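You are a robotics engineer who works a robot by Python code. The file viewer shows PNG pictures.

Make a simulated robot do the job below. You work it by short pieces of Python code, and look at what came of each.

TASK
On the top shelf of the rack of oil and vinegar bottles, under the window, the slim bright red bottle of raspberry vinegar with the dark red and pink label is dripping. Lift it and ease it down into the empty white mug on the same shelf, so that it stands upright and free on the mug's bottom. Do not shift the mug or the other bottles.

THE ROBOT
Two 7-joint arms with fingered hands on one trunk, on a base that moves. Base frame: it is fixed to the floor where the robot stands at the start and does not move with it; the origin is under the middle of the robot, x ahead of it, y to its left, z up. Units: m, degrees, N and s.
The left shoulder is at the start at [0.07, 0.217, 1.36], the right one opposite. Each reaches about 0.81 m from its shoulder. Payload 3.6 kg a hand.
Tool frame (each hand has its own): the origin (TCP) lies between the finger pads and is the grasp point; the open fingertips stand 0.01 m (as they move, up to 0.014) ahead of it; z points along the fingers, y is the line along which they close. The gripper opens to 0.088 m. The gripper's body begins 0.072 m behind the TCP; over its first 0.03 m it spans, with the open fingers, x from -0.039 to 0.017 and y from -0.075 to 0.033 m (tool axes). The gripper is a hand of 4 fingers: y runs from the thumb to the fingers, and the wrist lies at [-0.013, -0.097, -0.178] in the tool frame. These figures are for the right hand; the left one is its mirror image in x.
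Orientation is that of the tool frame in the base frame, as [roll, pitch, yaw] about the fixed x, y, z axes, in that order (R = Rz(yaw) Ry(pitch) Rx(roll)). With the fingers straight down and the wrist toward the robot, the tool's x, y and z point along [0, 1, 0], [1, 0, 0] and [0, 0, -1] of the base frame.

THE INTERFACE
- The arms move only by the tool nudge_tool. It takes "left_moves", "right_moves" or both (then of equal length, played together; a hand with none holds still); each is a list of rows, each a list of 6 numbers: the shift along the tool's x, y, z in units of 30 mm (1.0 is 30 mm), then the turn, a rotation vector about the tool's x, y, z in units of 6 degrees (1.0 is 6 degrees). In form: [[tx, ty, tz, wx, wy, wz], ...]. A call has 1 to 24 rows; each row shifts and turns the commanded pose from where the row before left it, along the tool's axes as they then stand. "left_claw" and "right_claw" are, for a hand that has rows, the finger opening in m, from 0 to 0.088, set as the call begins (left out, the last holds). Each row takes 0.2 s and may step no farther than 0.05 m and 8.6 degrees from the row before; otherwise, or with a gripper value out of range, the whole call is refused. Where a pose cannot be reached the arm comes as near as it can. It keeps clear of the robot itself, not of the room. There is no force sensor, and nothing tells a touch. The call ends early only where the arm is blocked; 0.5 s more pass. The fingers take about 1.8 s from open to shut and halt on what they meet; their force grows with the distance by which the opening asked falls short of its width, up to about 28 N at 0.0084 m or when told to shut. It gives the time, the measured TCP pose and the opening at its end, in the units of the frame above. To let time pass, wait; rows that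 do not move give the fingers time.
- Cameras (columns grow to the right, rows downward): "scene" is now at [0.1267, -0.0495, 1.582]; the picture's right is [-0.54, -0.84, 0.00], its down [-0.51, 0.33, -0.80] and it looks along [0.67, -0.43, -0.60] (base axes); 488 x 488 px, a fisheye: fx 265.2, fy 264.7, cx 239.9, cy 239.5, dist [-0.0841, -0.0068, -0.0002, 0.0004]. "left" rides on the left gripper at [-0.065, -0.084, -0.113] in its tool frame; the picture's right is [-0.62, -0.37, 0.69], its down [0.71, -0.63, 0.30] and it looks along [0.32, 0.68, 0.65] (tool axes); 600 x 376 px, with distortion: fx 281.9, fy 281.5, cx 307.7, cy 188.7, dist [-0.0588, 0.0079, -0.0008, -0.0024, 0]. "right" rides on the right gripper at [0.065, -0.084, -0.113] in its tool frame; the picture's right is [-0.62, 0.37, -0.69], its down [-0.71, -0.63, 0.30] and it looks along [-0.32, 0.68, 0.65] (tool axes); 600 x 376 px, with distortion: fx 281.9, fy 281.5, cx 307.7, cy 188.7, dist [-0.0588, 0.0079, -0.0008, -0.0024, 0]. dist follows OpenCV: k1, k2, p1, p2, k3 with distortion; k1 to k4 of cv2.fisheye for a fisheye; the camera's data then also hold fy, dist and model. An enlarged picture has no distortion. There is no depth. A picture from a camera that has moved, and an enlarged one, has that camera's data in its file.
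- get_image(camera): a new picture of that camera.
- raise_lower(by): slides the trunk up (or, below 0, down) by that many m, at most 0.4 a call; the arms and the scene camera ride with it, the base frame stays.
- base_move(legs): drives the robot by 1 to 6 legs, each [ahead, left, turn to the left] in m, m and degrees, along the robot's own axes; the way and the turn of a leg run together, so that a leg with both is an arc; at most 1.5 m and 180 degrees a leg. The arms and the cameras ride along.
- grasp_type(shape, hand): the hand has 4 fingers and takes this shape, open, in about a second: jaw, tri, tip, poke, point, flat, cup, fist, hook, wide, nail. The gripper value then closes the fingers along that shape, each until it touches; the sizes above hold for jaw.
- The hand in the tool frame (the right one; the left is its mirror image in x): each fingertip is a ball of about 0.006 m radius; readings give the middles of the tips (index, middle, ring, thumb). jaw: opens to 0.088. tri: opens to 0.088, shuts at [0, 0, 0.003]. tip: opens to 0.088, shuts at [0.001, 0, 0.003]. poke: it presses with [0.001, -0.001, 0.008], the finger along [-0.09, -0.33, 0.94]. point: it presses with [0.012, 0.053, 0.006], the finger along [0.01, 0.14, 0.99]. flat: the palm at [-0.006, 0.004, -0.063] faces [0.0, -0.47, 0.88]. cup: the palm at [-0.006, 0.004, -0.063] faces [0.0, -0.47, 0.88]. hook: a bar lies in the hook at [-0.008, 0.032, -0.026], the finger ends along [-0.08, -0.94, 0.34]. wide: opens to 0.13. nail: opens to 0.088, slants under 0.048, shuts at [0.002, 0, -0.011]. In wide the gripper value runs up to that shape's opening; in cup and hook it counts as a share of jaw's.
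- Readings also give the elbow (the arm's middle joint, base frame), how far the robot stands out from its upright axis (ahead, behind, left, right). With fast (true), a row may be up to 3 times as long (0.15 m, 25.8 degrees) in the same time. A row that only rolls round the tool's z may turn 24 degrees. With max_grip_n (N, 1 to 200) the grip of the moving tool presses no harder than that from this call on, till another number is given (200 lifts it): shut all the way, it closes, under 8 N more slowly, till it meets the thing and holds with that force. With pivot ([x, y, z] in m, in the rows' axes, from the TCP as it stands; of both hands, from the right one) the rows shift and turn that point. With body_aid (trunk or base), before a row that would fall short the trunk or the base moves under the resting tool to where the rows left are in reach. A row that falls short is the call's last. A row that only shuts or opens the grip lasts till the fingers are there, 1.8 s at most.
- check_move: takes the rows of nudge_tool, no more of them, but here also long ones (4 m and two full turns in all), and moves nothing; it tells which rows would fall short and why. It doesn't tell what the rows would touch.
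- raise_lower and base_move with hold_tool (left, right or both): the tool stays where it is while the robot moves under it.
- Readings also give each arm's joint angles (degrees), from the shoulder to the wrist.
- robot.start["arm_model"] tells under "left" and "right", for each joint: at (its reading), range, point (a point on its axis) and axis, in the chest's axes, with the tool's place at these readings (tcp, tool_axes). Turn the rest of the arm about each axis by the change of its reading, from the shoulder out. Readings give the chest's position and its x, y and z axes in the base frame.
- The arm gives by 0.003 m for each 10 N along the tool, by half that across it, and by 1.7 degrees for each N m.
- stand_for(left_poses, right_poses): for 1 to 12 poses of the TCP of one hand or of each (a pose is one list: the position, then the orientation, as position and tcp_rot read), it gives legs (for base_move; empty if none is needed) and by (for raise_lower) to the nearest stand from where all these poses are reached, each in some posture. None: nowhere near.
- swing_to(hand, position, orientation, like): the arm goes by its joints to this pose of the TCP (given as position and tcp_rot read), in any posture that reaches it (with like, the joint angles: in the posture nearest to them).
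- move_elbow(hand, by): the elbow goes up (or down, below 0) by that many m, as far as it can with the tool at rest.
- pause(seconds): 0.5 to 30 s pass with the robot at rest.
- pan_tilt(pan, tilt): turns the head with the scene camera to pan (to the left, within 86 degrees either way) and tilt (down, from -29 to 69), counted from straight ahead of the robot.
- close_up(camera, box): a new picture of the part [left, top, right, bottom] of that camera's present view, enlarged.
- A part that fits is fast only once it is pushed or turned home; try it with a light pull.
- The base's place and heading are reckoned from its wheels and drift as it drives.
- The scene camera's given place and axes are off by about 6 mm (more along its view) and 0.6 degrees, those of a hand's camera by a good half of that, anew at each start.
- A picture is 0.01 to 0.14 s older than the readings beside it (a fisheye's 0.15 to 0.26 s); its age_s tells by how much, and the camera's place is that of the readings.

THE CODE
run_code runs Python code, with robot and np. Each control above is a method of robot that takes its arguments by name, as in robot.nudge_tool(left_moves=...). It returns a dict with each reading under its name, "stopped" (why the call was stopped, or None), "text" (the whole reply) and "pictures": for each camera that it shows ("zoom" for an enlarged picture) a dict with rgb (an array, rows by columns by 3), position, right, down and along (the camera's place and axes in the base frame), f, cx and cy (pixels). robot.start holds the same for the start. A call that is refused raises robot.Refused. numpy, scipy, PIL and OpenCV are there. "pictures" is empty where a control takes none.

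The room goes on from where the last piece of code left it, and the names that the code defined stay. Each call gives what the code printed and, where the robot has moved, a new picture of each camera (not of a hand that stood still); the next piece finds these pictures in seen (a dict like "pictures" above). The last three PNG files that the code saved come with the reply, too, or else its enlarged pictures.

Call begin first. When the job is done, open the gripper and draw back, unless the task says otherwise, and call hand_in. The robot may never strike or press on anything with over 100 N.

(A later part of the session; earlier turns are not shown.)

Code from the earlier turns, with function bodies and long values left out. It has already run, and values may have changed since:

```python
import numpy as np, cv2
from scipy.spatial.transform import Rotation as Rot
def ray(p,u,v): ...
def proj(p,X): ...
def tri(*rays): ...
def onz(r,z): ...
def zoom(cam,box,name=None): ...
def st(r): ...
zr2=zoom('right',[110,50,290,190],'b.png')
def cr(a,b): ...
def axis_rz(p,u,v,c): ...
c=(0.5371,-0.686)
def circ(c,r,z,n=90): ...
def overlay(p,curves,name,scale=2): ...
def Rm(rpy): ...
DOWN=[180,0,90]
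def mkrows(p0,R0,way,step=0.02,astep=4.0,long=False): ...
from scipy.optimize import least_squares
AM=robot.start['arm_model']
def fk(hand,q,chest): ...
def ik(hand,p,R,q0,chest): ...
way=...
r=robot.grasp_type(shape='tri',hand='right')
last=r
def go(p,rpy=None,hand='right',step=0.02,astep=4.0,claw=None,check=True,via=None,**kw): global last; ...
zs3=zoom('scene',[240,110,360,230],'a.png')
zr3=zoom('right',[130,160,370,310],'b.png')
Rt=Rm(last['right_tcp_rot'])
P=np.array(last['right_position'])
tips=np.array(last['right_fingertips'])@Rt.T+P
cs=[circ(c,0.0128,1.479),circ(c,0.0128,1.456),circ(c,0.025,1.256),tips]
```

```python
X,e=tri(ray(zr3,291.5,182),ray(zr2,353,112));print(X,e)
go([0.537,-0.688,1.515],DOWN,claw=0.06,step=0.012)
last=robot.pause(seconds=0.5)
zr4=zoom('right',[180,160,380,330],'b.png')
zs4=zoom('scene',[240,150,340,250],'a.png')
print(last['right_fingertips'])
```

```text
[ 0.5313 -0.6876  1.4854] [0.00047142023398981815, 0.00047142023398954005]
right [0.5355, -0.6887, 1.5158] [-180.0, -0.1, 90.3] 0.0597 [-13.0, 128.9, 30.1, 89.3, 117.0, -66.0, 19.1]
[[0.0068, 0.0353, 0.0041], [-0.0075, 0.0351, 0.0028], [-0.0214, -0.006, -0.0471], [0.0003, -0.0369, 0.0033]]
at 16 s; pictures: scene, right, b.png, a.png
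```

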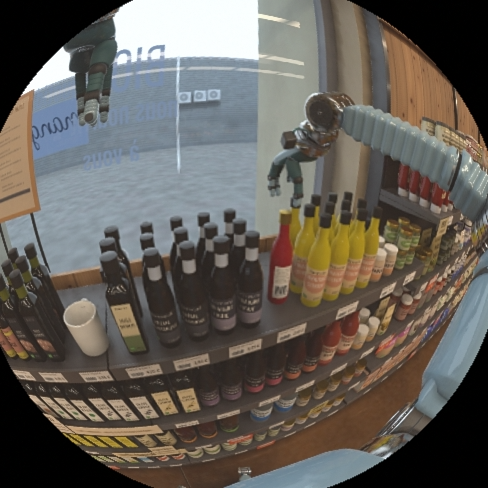

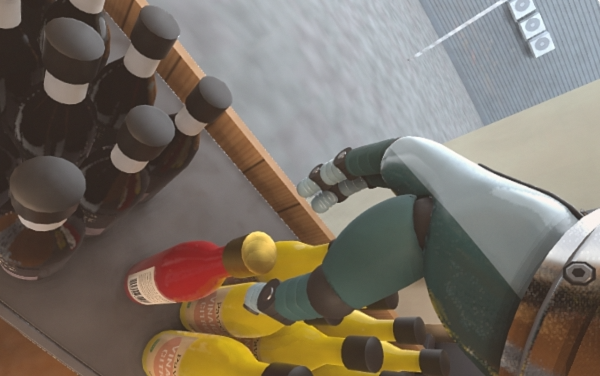

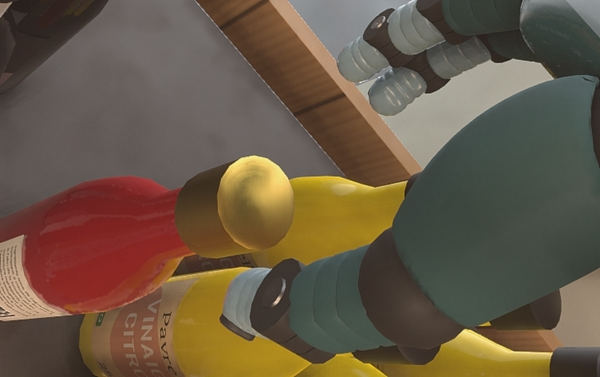

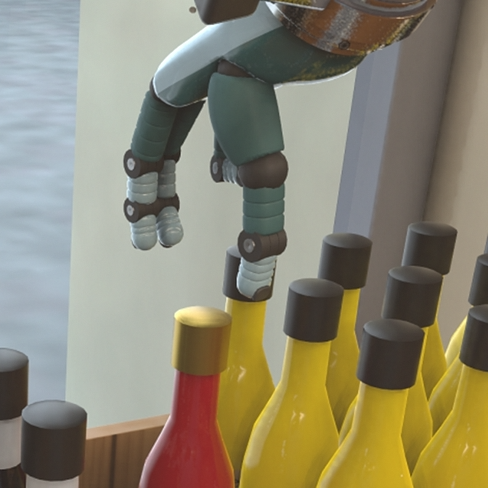

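```python
X,e=tri(ray(zr3,291.5,182),ray(zr2,353,112),ray(zr4,255.5,202));print(X,e)
print(tri(ray(zr3,291.5,182),ray(zr4,255.5,202)))
print(tri(ray(zr2,353,112),ray(zr4,255.5,202)))
c=X[:2];zt=X[2]
cs=[circ(c,0.0128,zt),circ(c,0.0128,zt-0.023),circ(c,0.025,zt-0.222),circ(c,0.025,zt-0.10)]
overlay(zr4,cs,'a.png');overlay(zr3,cs,'b.png');overlay(zr2,cs,'c.png');
```

```text
[ 0.5328 -0.6875  1.4839] [0.000998688521596365, 0.0005558955944198751, 0.0008340505186996768]
(array([ 0.5431, -0.6948,  1.4663]), [0.00026897311346656794, 0.0002689731134665145])
(array([ 0.5336, -0.6872,  1.4829]), [0.0003639730625478078, 0.0003639730625475792])
at 16 s; pictures: a.png, b.png, c.png
```

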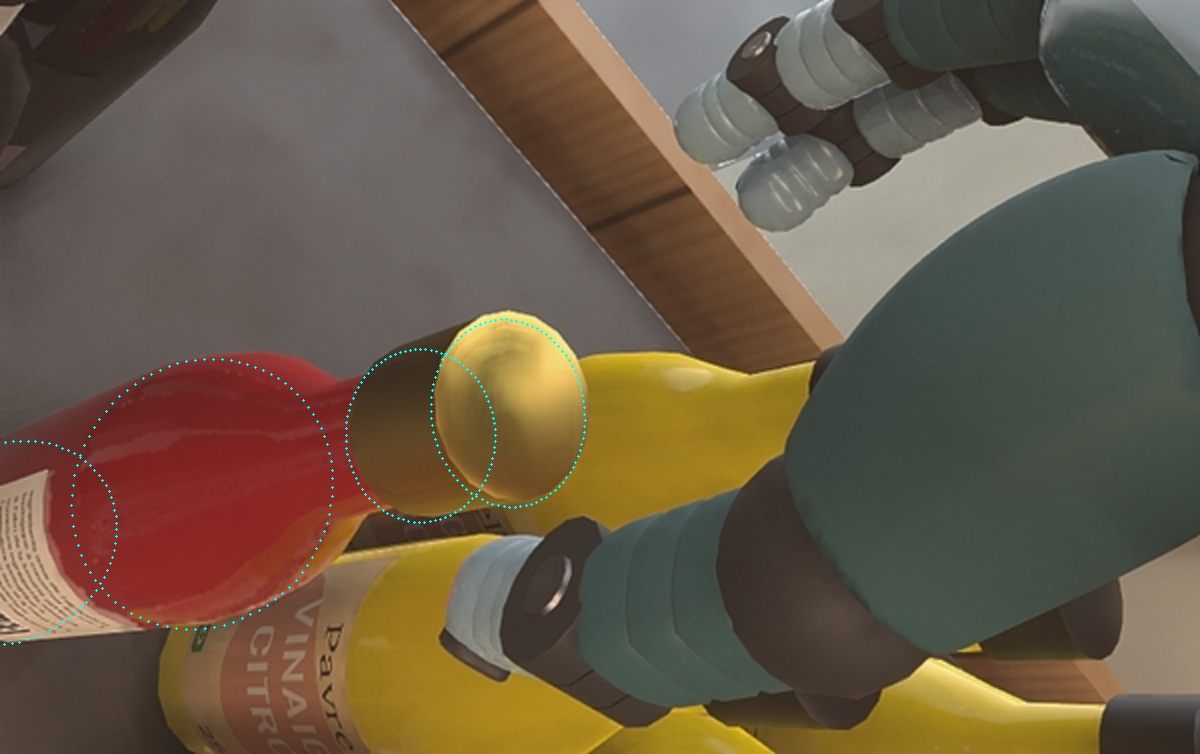

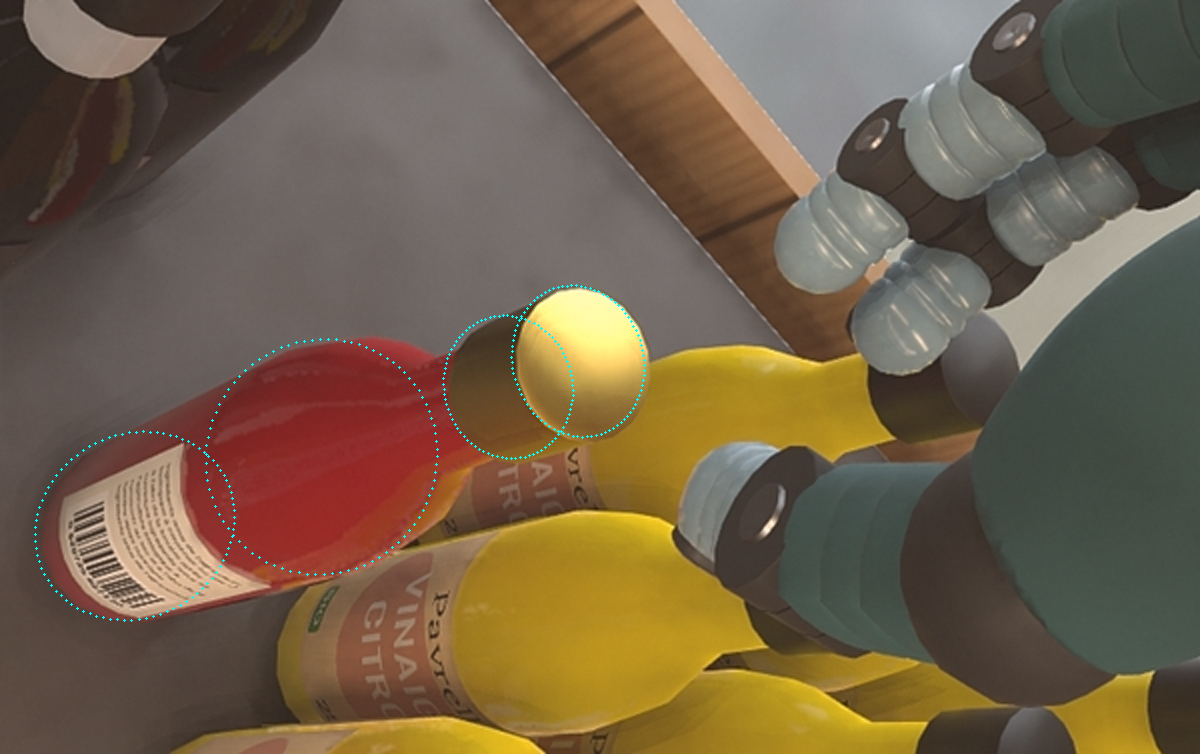

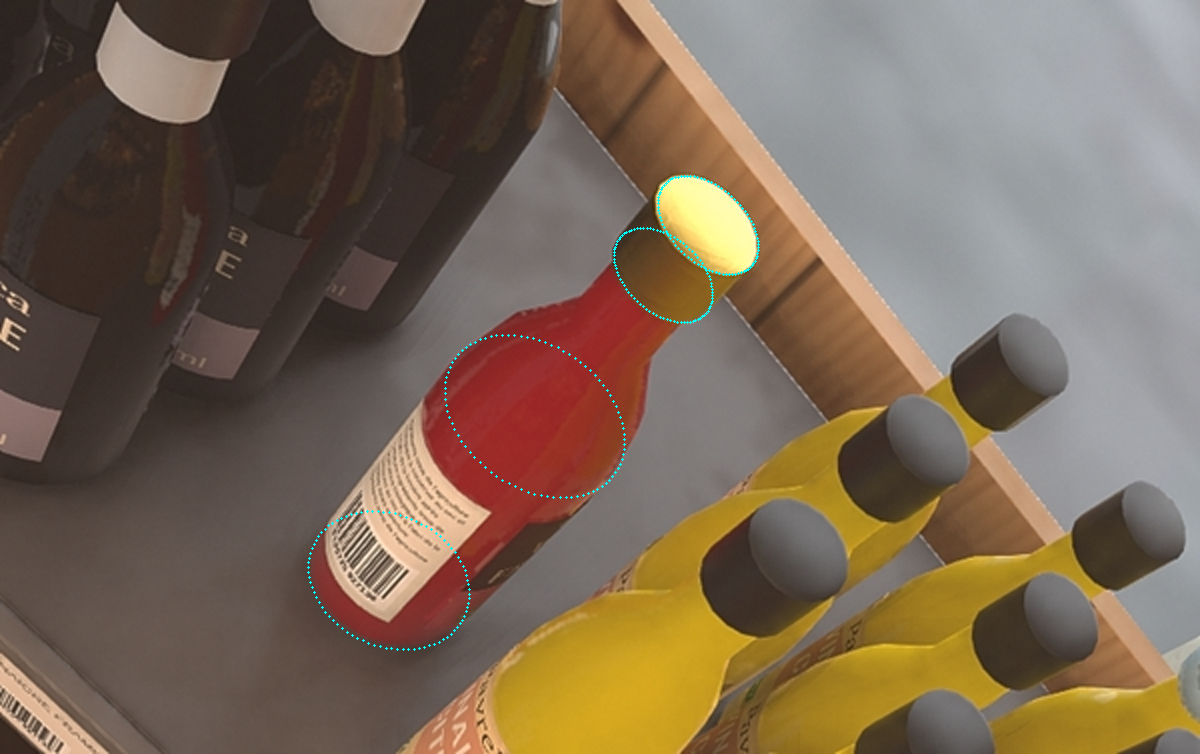

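```python
go([0.5345,-0.6875,1.454],DOWN,step=0.008)
last=robot.pause(seconds=0.5)
print(last['right_position'],last['right_tcp_rot'])
zr5=zoom('right',[180,130,400,330],'b.png')
zs5=zoom('scene',[245,180,325,260],'a.png')
c=np.array([0.534,-0.6875]);zt=1.483
cs=[circ(c,0.0128,zt),circ(c,0.0128,zt-0.023),circ(c,0.025,zt-0.222),circ(c,0.025,zt-0.10)]
overlay(zr5,cs,'b.png');
```

```text
right [0.5344, -0.6855, 1.4538] [-179.9, -0.1, 90.2] 0.0597 [-12.1, 124.7, 24.2, 98.9, 110.7, -58.5, 24.2]
[0.5345, -0.6852, 1.454] [-179.9, 0.0, 90.2]
at 18 s; pictures: scene, right, a.png, b.png
```

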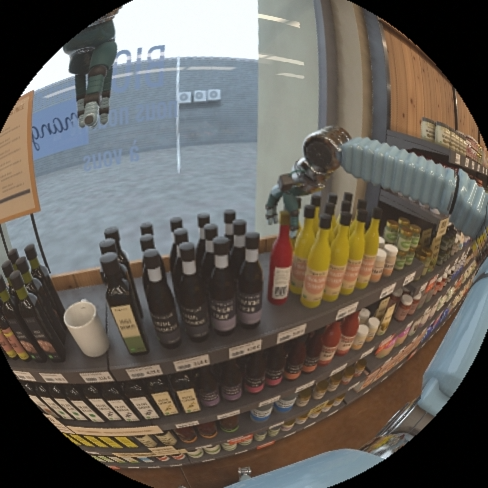

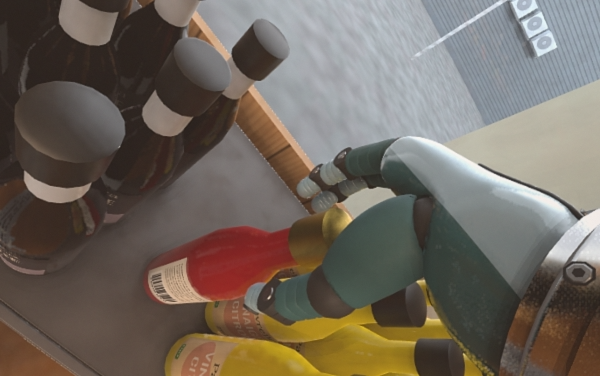

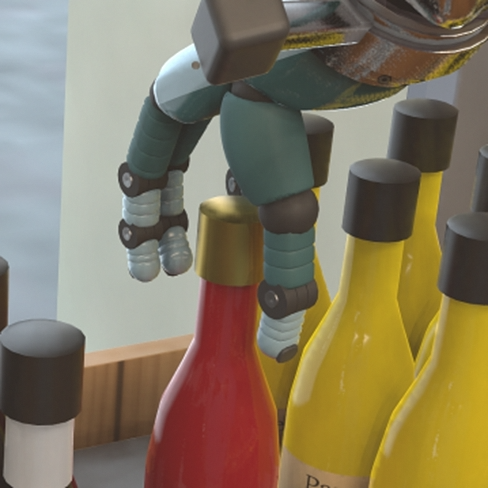

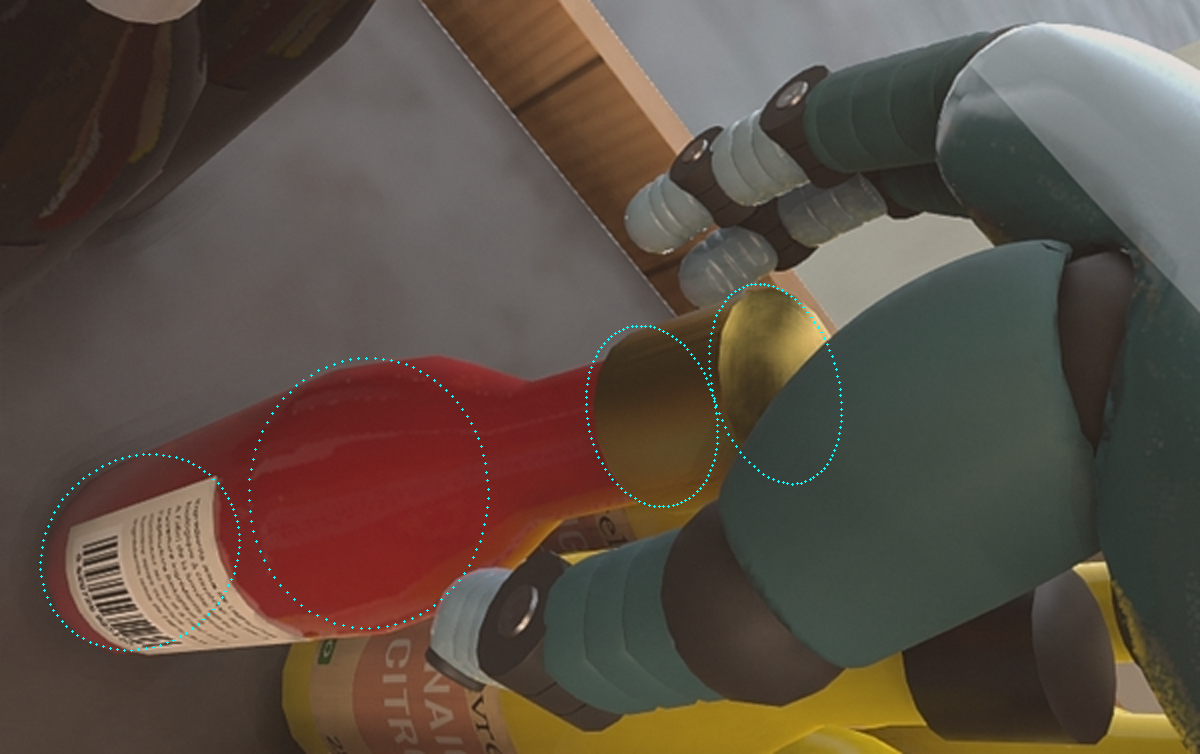

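```python
def rel(d,hand='right',n=1,claw=None,extra=0,**kw):
    global last
    R=Rm(last[hand+'_tcp_rot'])
    rows=[[float(x) for x in list(R.T@np.array(d)/n/0.03)+[0,0,0]]]*n+[[0]*6]*extra
    a={hand+'_moves':rows}
    if claw is not None:a[hand+'_claw']=claw
    last=robot.nudge_tool(**a,**kw)
    print(last['stopped'],last[hand+'_position'],last[hand+'_tcp_rot'],last[hand+'_grip_width'],last[hand+'_fingertips'])
    return last
rel([0,-0.0025,0],n=2,claw=0.032,extra=4)
zr6=zoom('right',[220,150,380,310],'b.png')
zs6=zoom('scene',[255,185,315,245],'a.png')
overlay(zr6,cs,'b.png');
```

```text
None [0.5346, -0.6884, 1.4536] [-179.9, 0.0, 90.2] 0.0331 [[0.0073, 0.0219, 0.0031], [-0.007, 0.0218, 0.003], [-0.0214, -0.006, -0.0471], [0.0003, -0.0245, 0.0021]]
at 20 s; pictures: scene, right, a.png, b.png
```

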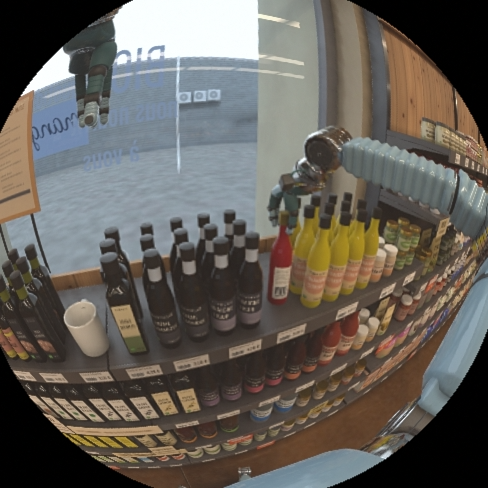

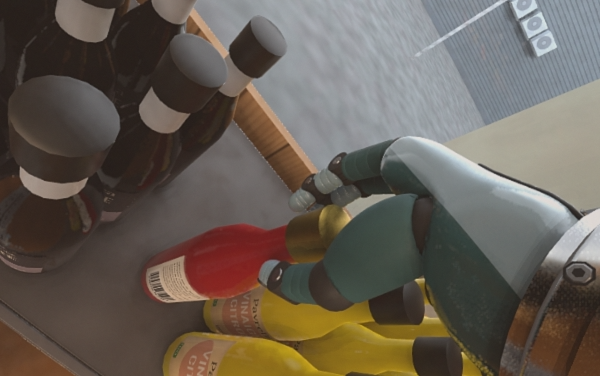

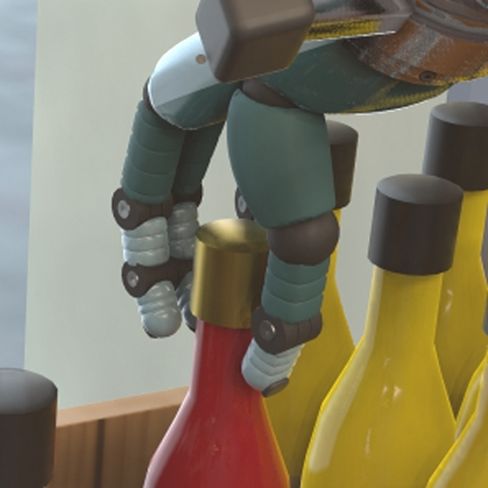

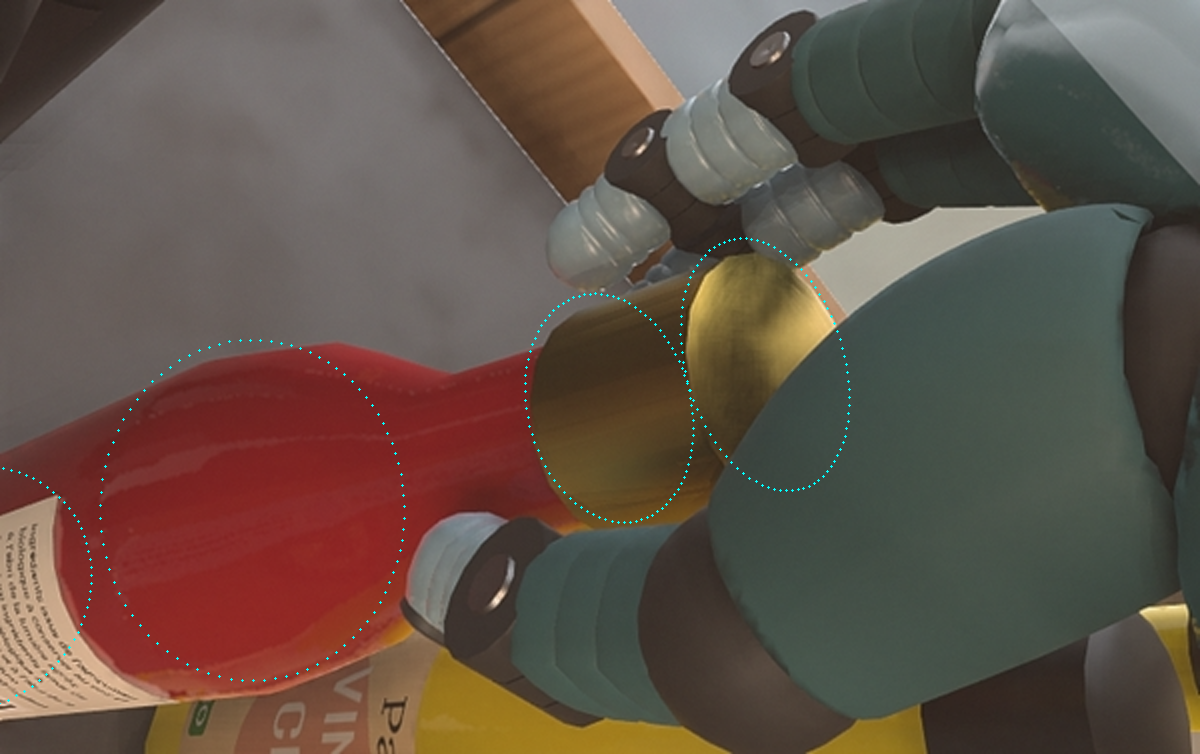

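```python
rel([-0.0008,0,0],n=1,extra=1)
rel([0,0,0],n=1,claw=0.0,extra=8,max_grip_n=5)
rel([0,0,0],n=1,claw=0.0,extra=5,max_grip_n=28)
zr7=zoom('right',[120,130,400,330],'b.png')
zs7=zoom('scene',[235,185,345,315],'a.png')
overlay(zr7,cs,'b.png');
```

```text
None [0.5335, -0.6882, 1.4552] [-179.9, 0.0, 90.2] 0.0331 [[0.0073, 0.0219, 0.0031], [-0.007, 0.0218, 0.003], [-0.0214, -0.006, -0.0471], [0.0002, -0.0224, 0.0023]]
None [0.534, -0.688, 1.4551] [-179.9, 0.0, 90.5] 0.019 [[0.0075, 0.0133, 0.0037], [-0.0076, 0.0147, 0.0028], [-0.0203, -0.0044, -0.0506], [0.0001, -0.0193, 0.0021]]
None [0.5338, -0.6879, 1.4548] [-180.0, -0.2, 90.2] 0.0158 [[0.0072, 0.0111, 0.0029], [-0.0077, 0.0136, 0.0022], [-0.021, -0.0027, -0.0558], [0.0001, -0.017, 0.0022]]
at 24 s; pictures: scene, right, a.png, b.png
```

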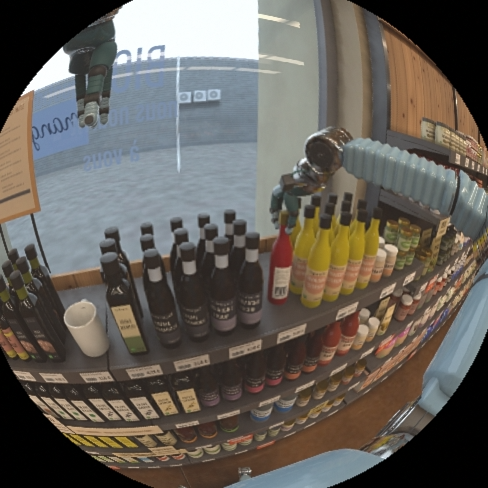

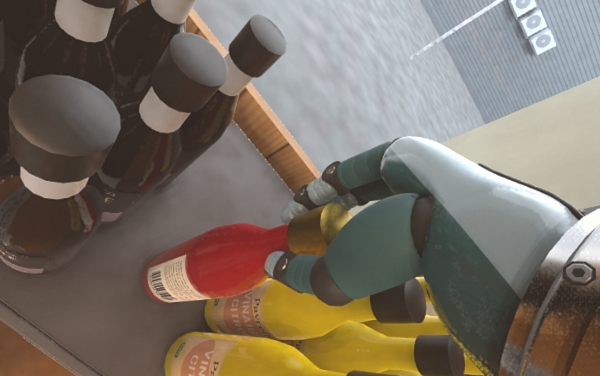

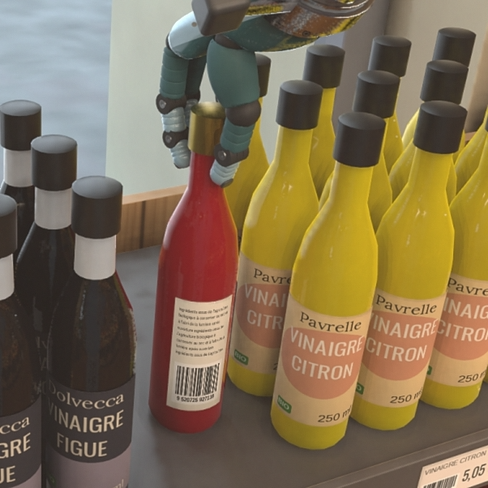

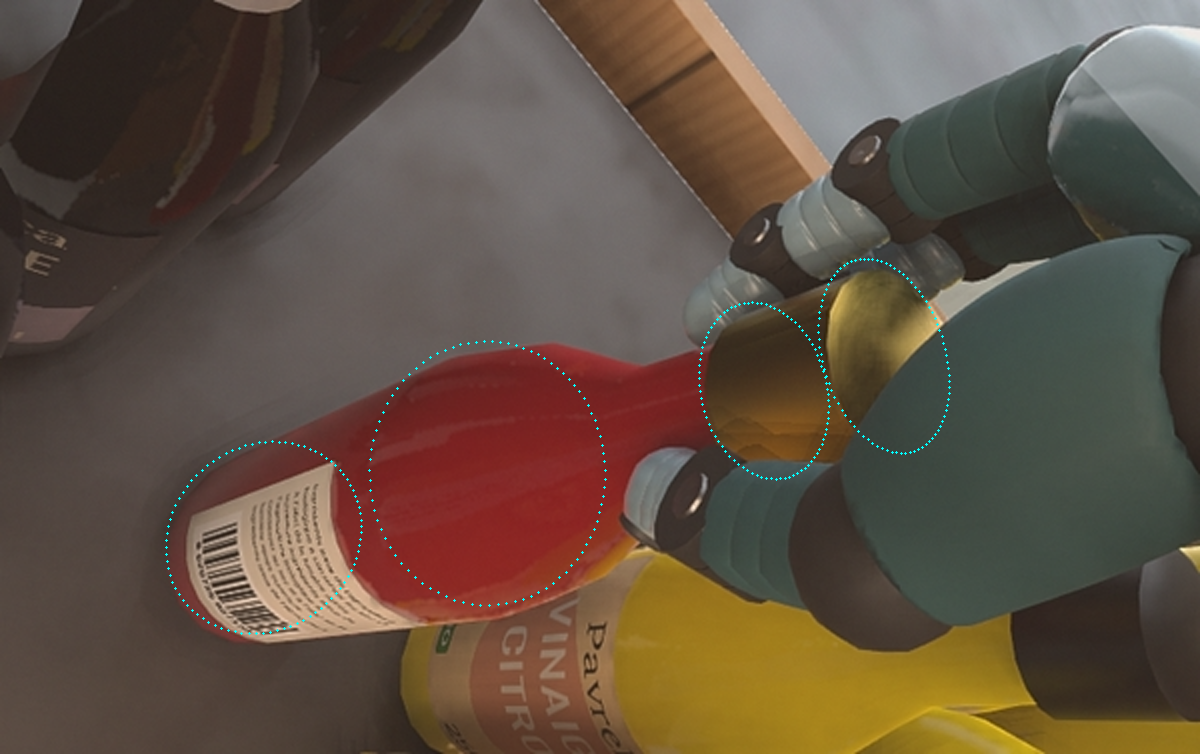

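```python
grasp=dict(last)
rel([0,0.002,0.02],n=5,extra=3)
zr8=zoom('right',[120,130,400,330],'b.png')
zs8=zoom('scene',[235,185,345,315],'a.png')
def incam(p,r,Xtool):
    return np.array(Xtool)@Rm(r['right_tcp_rot']).T+np.array(r['right_position'])
cs_tool=[(C-np.array(grasp['right_position']))@Rm(grasp['right_tcp_rot']) for C in cs]
overlay(zr8,[incam(zr8,last,C) for C in cs_tool],'b.png');
```

```text
None [0.5352, -0.6859, 1.4724] [180.0, -0.5, 90.0] 0.0121 [[0.0066, 0.0039, 0.0012], [-0.0088, 0.0174, 0.005], [-0.0209, -0.0034, -0.0559], [-0.0051, -0.0134, 0.0014]]
at 27 s; pictures: scene, right, a.png, b.png
```

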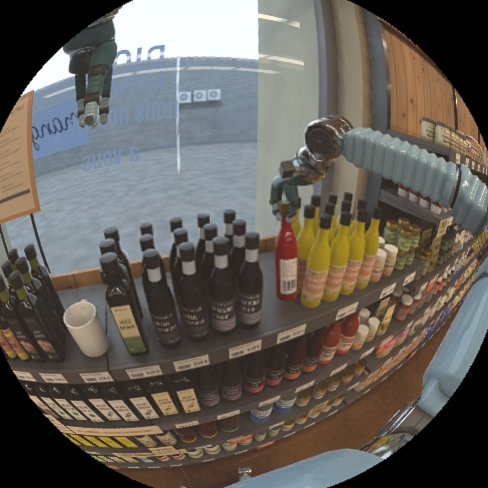

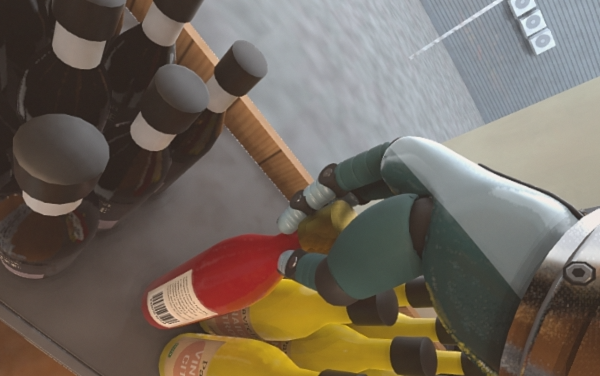

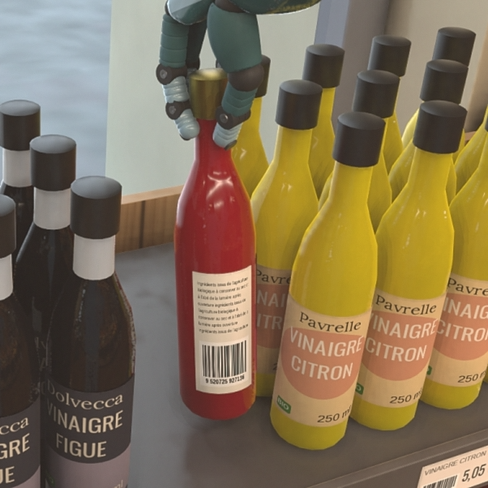

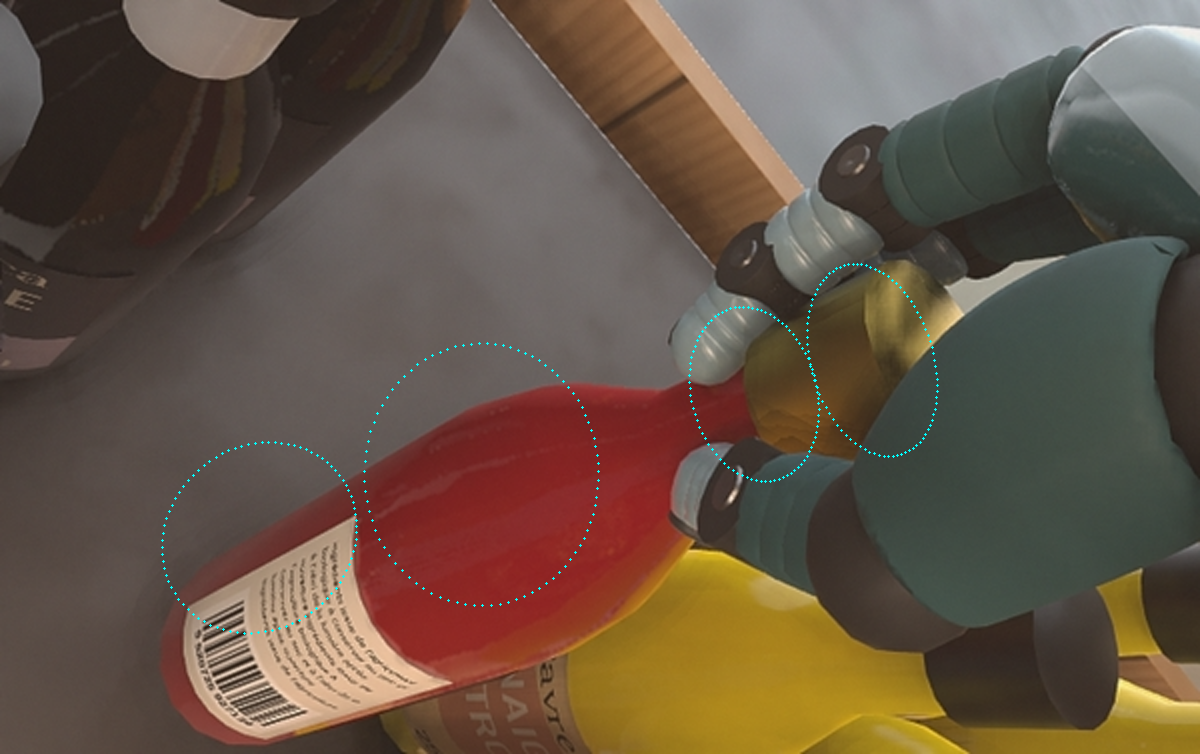

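```python
# bottle model: (radius, height from bottom)
H=0.224
prof=[(0.022,0.0),(0.025,0.004),(0.025,0.122),(0.0205,0.145),(0.0108,0.172),(0.0103,H-0.023),(0.0127,H-0.023),(0.0127,H)]
def bottle_curves(top,axis,sel=(1,2,4,6,7),n=60):
    a=np.array(axis,float);a/=np.linalg.norm(a)
    u=np.cross(a,[0,1,0]);u/=np.linalg.norm(u);v=np.cross(a,u)
    t=np.linspace(0,2*np.pi,n)[:,None]
    return [np.array(top)+a*(prof[i][1]-H)+prof[i][0]*(np.cos(t)*u+np.sin(t)*v) for i in sel]
def linedist(r,P,a):
    o,d=r;n=np.cross(d,a);n/=np.linalg.norm(n);return (P-o)@n
def redmask(p):
    im=p['rgb'].astype(float);R_,G,B=im[...,0],im[...,1],im[...,2]
    return (R_>1.7*G)&(R_>1.6*B)&(R_>60)
def fitaxis(obs,top0,a0=(0,0,1)):
    # obs: (pic,u,v,radius)
    def f(x):
        P=np.array([x[0],x[1],top0[2]]);a=np.array([x[2],x[3],1]);a/=np.linalg.norm(a)
        return [abs(linedist(ray(p,u,v),P,a))-rr for p,u,v,rr in obs]
    s=least_squares(f,[top0[0],top0[1],a0[0],a0[1]]);return s.x,s.fun
obs0=[(zs7,161,258,.025),(zs7,149,400,.025),(zs7,238,255,.025),(zs7,223,408,.025),(zs7,191,115,.0127),(zs7,188,147,.0127),
      (zr7,450/2,365/2,.025),(zr7,250/2,447/2,.025),(zr7,520/2,604/2,.025),(zr7,280/2,641/2,.025),(zr7,770/2,310/2,.0127)]
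print(fitaxis(obs0,[0.534,-0.688,1.483]))
obs=[(zs8,175,235,.025),(zs8,180,390,.025),(zs8,255,235,.025),(zs8,256,392,.025),(zs8,191,80,.0127),
      (zr8,450/2,421/2,.025),(zr8,220/2,565/2,.025),(zr8,570/2,648/2,.025),(zr8,290/2,738/2,.025),(zr8,850/2,283/2,.0127)]
x,e=fitaxis(obs,[0.534,-0.688,1.50],(0.1,0,1));print(x,e)
C=bottle_curves([x[0],x[1],1.50],[x[2],x[3],1])
overlay(zr8,C,'b.png');overlay(zs8,C,'a.png');
```

```text
(array([ 0.5532, -0.6989,  0.1133, -0.0766]), array([ 0.0018,  0.0035, -0.0034, -0.0032,  0.0019,  0.0023, -0.0035,
       -0.0036,  0.004 ,  0.0024, -0.0028]))
[ 0.5529 -0.6951  0.1509  0.0307] [ 0.0029  0.0044 -0.0031 -0.0037  0.0015 -0.0019 -0.0043  0.0035  0.004
 -0.0021]
at 27 s; pictures: b.png, a.png
```

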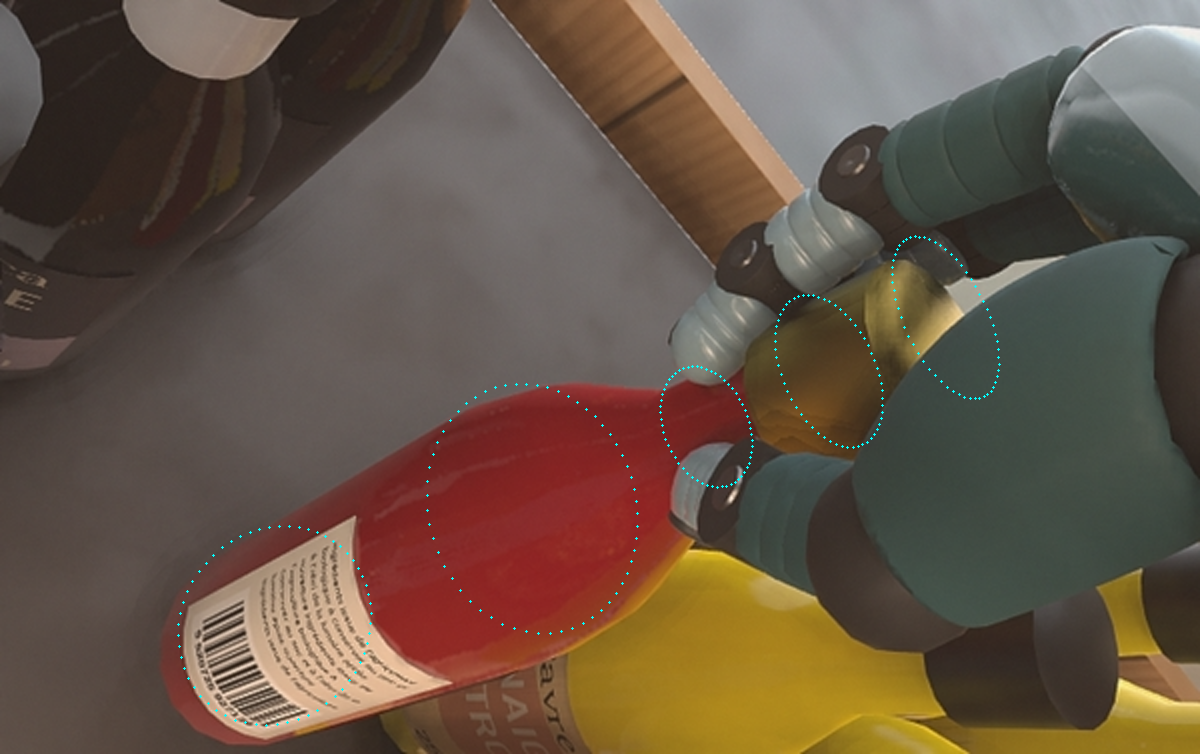

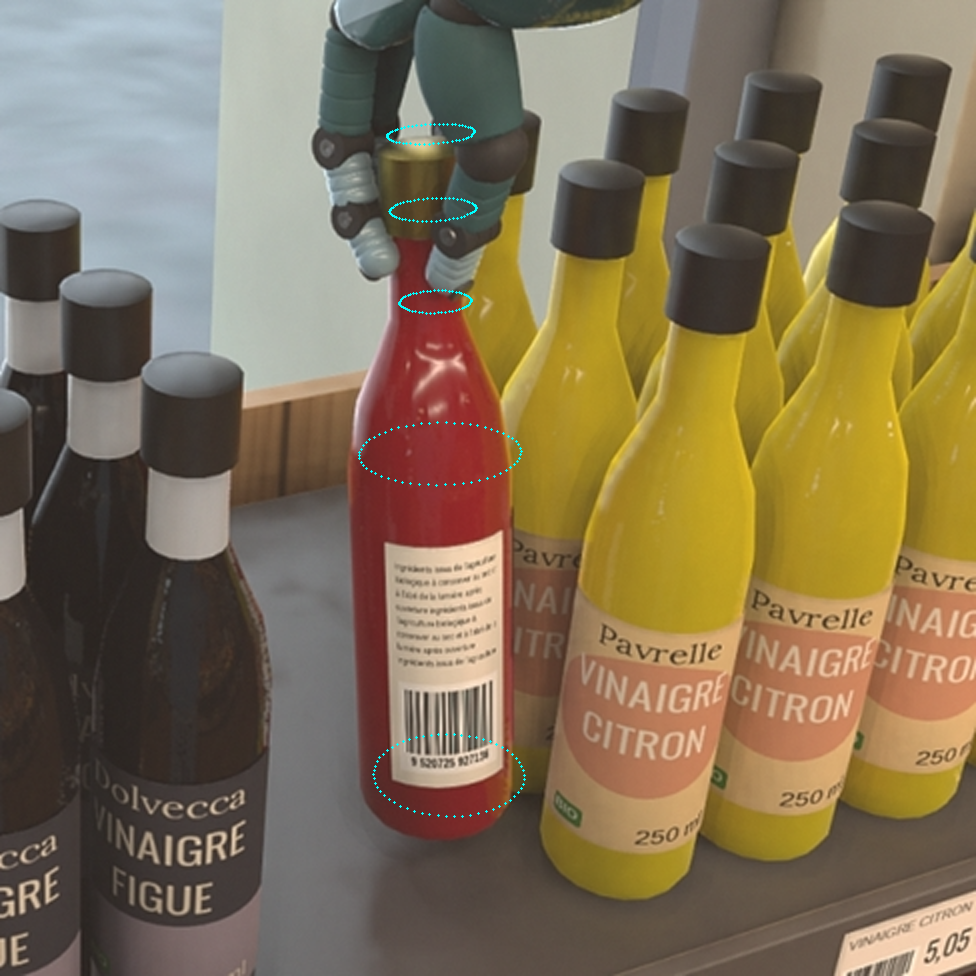

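```python
def sdf_prof(rr,hh,pr):
    pts=np.array([(0,pr[0][1])]+list(pr)+[(0,pr[-1][1])]);Q=np.stack([rr,hh],-1)
    best=np.full(rr.shape,1e9)
    for A,B in zip(pts[:-1],pts[1:]):
        t=np.clip(((Q-A)@(B-A))/((B-A)@(B-A)+1e-12),0,1)
        best=np.minimum(best,np.linalg.norm(Q-A-t[...,None]*(B-A),axis=-1))
    P=np.array(pr)
    inside=(hh>P[0,1])&(hh<P[-1,1])&(rr<np.interp(hh,P[:,1]+np.arange(len(P))*1e-7,P[:,0]))
    return np.where(inside,-best,best)
def ray_sd(O,D,bot,a,pr,L=0.2):
    tc=((bot+a*pr[-1][1]/2-O)*D).sum(1)
    T=tc[:,None]+np.linspace(-L,L,801)[None]
    X=O[:,None]+T[...,None]*D[:,None]-bot
    hh=X@a;rr=np.linalg.norm(X-hh[...,None]*a,axis=-1)
    return sdf_prof(rr,hh,pr).min(1)
def rays(p,uvs,sc=1,off=0):
    R_=[ray(p,(u+.5)/sc-.5,(v+.5)/sc-.5) for u,v in uvs]
    return np.array([r[0] for r in R_])+off,np.array([r[1] for r in R_])
def fitb(sets,top0,fix=None,pr=None,w=0.05):
    pr=pr or prof
    O=np.vstack([s[0] for s in sets]);D=np.vstack([s[1] for s in sets])
    def f(x):
        a=np.array([x[3],x[4],1]);a/=np.linalg.norm(a)
        return np.r_[ray_sd(O,D,x[:3]-a*pr[-1][1],a,pr),w*(x[:3]-np.array(top0))]*1000
    s=least_squares(f,list(top0)+[0,0],diff_step=None,x_scale=[.01,.01,.01,.05,.05],loss='soft_l1')
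    x=s.x;a=np.array([x[3],x[4],1]);a/=np.linalg.norm(a)
    print('top',x[:3],'tilt deg',np.degrees(np.arctan(x[3:])),'bottom',x[:3]-a*pr[-1][1],'res',s.fun.round(1))
    return x[:3],a
r7=rays(zr7,[(172,540),(185,595),(240,640),(280,641),(190,485),(250,450),(350,405),(450,365),(550,344),(640,365),(520,604),(420,627),(770,310),(870,270)],2)
t7,a7=fitb([r7],[0.533,-0.688,1.483])
uv7=[(161,258),(149,400),(238,255),(223,408),(191,115),(188,147),(185,433),(160,425),(210,426),(207,101),(190,185),(166,225),(235,228)]
O,D=rays(zs7,uv7)
s=least_squares(lambda o:np.r_[ray_sd(O+o,D,t7-a7*H,a7,prof),0.1*o]*1000,[0,0,0],x_scale=0.01);soff=s.x;print(soff,s.fun.round(1))
r8=rays(zr8,[(162,660),(175,712),(240,743),(290,738),(190,590),(220,565),(350,485),(450,421),(560,383),(660,389),(570,648),(640,605),(450,686),(850,283),(905,261)],2)
s8=rays(zs8,[(351,470),(360,780),(511,470),(513,784),(381,160),(435,838),(380,822),(495,820),(420,139),(388,320),(362,390),(502,390)],2,soff)
t8,a8=fitb([r8],[0.535,-0.688,1.50])
t8,a8=fitb([r8,s8],[0.535,-0.688,1.50])
C=bottle_curves(t8,a8)
overlay(zr8,C,'b.png');overlay(zs8,[k-soff for k in C],'a.png');
```

```text
top [ 0.5361 -0.6912  1.483 ] tilt deg [ 0.8749 -0.5428] bottom [ 0.5327 -0.6891  1.259 ] res [-0.2 -1.   0.1  0.5  1.4  0.1  0.1 -0.8  0.5 -0.5 -0.8  1.  -0.1  0.3
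  0.2 -0.2  0. ]
[-0.0002 -0.0074  0.0016] [-1.2  0.7 -0.1 -0.1 -0.9  0.3  0.   1.3 -1.1  0.1 -1.6  1.5  0.2 -0.
 -0.7  0.2]
top [ 0.5467 -0.6941  1.5003] tilt deg [8.3585 2.2795] bottom [ 0.5142 -0.7029  1.2789] res [ 0.5  1.  -0.7 -0.5 -0.5 -1.1 -0.5  0.3  1.1 -0.1 -0.1  1.  -0.6 -0.1
 -0.2  0.6 -0.3  0. ]
top [ 0.5464 -0.695   1.501 ] tilt deg [8.2018 1.8116] bottom [ 0.5144 -0.702   1.2794] res [ 0.2  1.1 -0.2  0.2 -1.2 -2.  -0.8  0.4  1.3  0.2 -0.3  0.6 -0.5  0.9
  0.2 -0.9  0.6 -0.2 -0.4 -1.2 -0.2  0.9 -0.5 -0.8 -0.2  0.3  2.4  0.6
 -0.3  0.1]
at 27 s; pictures: b.png, a.png
```

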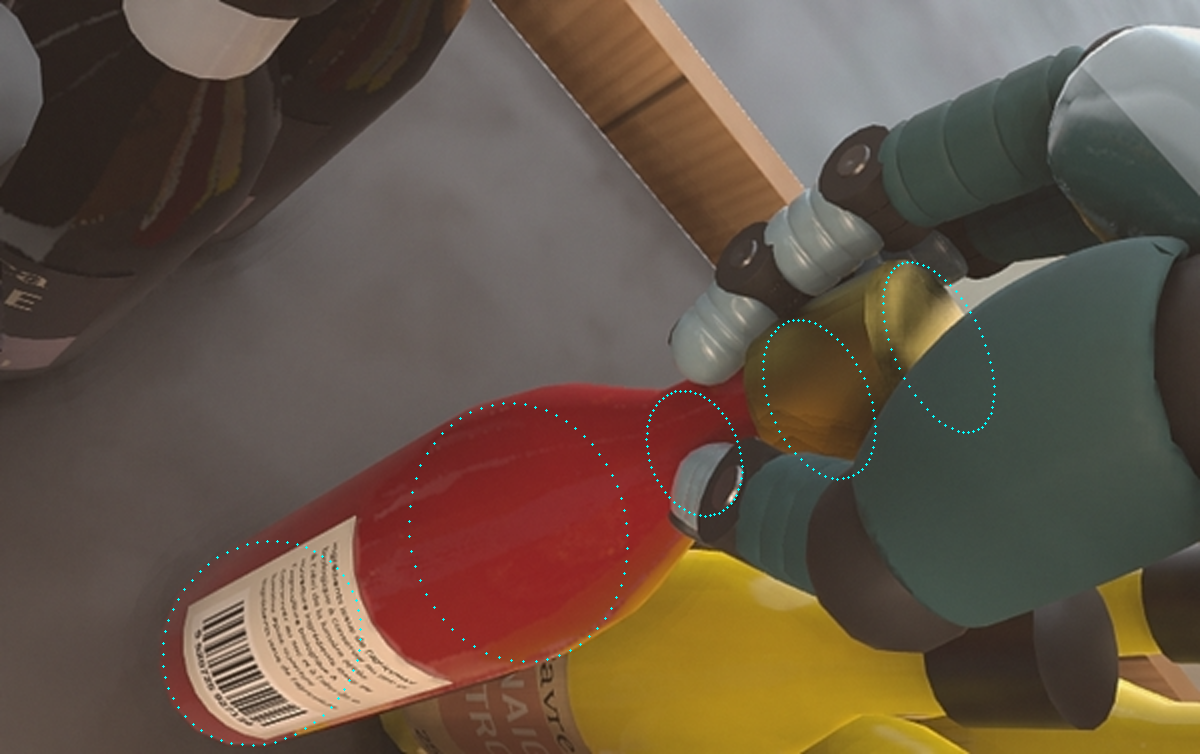

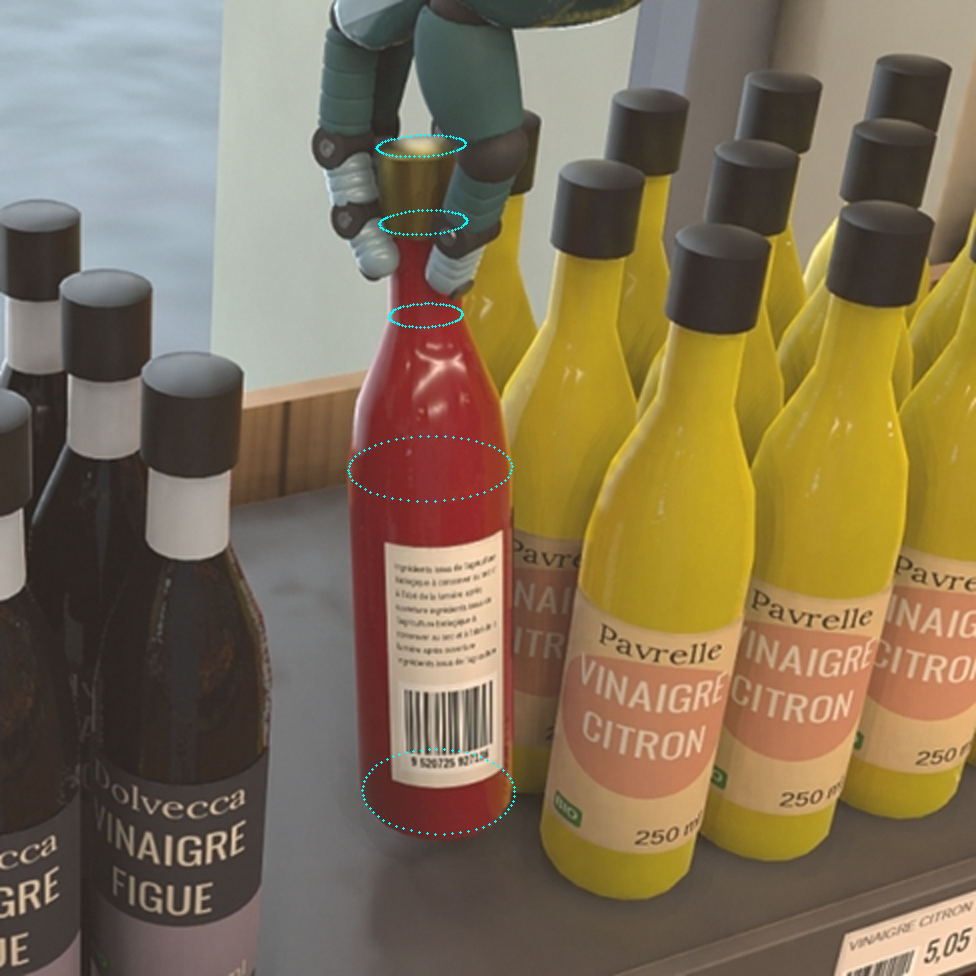

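```python
def place_pose(top,a,bot_target):
    P=np.array(last['right_position']);R=Rm(last['right_tcp_rot'])
    ax=np.cross(a,[0,0,1]);ang=np.arcsin(np.linalg.norm(ax))
    Q=Rot.from_rotvec(ax/(np.linalg.norm(ax)+1e-12)*ang).as_matrix()
    bot=top-a*H
    return np.array(bot_target)+Q@(P-bot),Q@R
P1,R1=place_pose(t8,a8,[0.534,-0.676,1.259+0.005])
print(P1,Rot.from_matrix(R1).as_euler('xyz',degrees=True))
go(P1,R1,step=0.005,astep=1.5)
print(last['right_fingertips'])
zr9=zoom('right',[120,130,400,330],'b.png')
zs9=zoom('scene',[235,185,345,315],'a.png')
C=bottle_curves([0.534,-0.676,1.264+H],[0,0,1])
overlay(zr9,C,'b.png');overlay(zs9,[k-soff for k in C],'a.png');
```

```text
[ 0.527  -0.666   1.4584] [171.7957  -2.288   90.2   ]
right [0.525, -0.6645, 1.4574] [171.7, -2.0, 90.2] 0.0117 [-3.9, 119.7, 20.4, 109.2, 101.6, -53.0, 33.9]
[[0.0082, 0.0057, 0.0029], [-0.0093, 0.0155, 0.004], [-0.0209, -0.0034, -0.0559], [0.0033, -0.0129, 0.0019]]
at 29 s; pictures: scene, right, b.png, a.png
```

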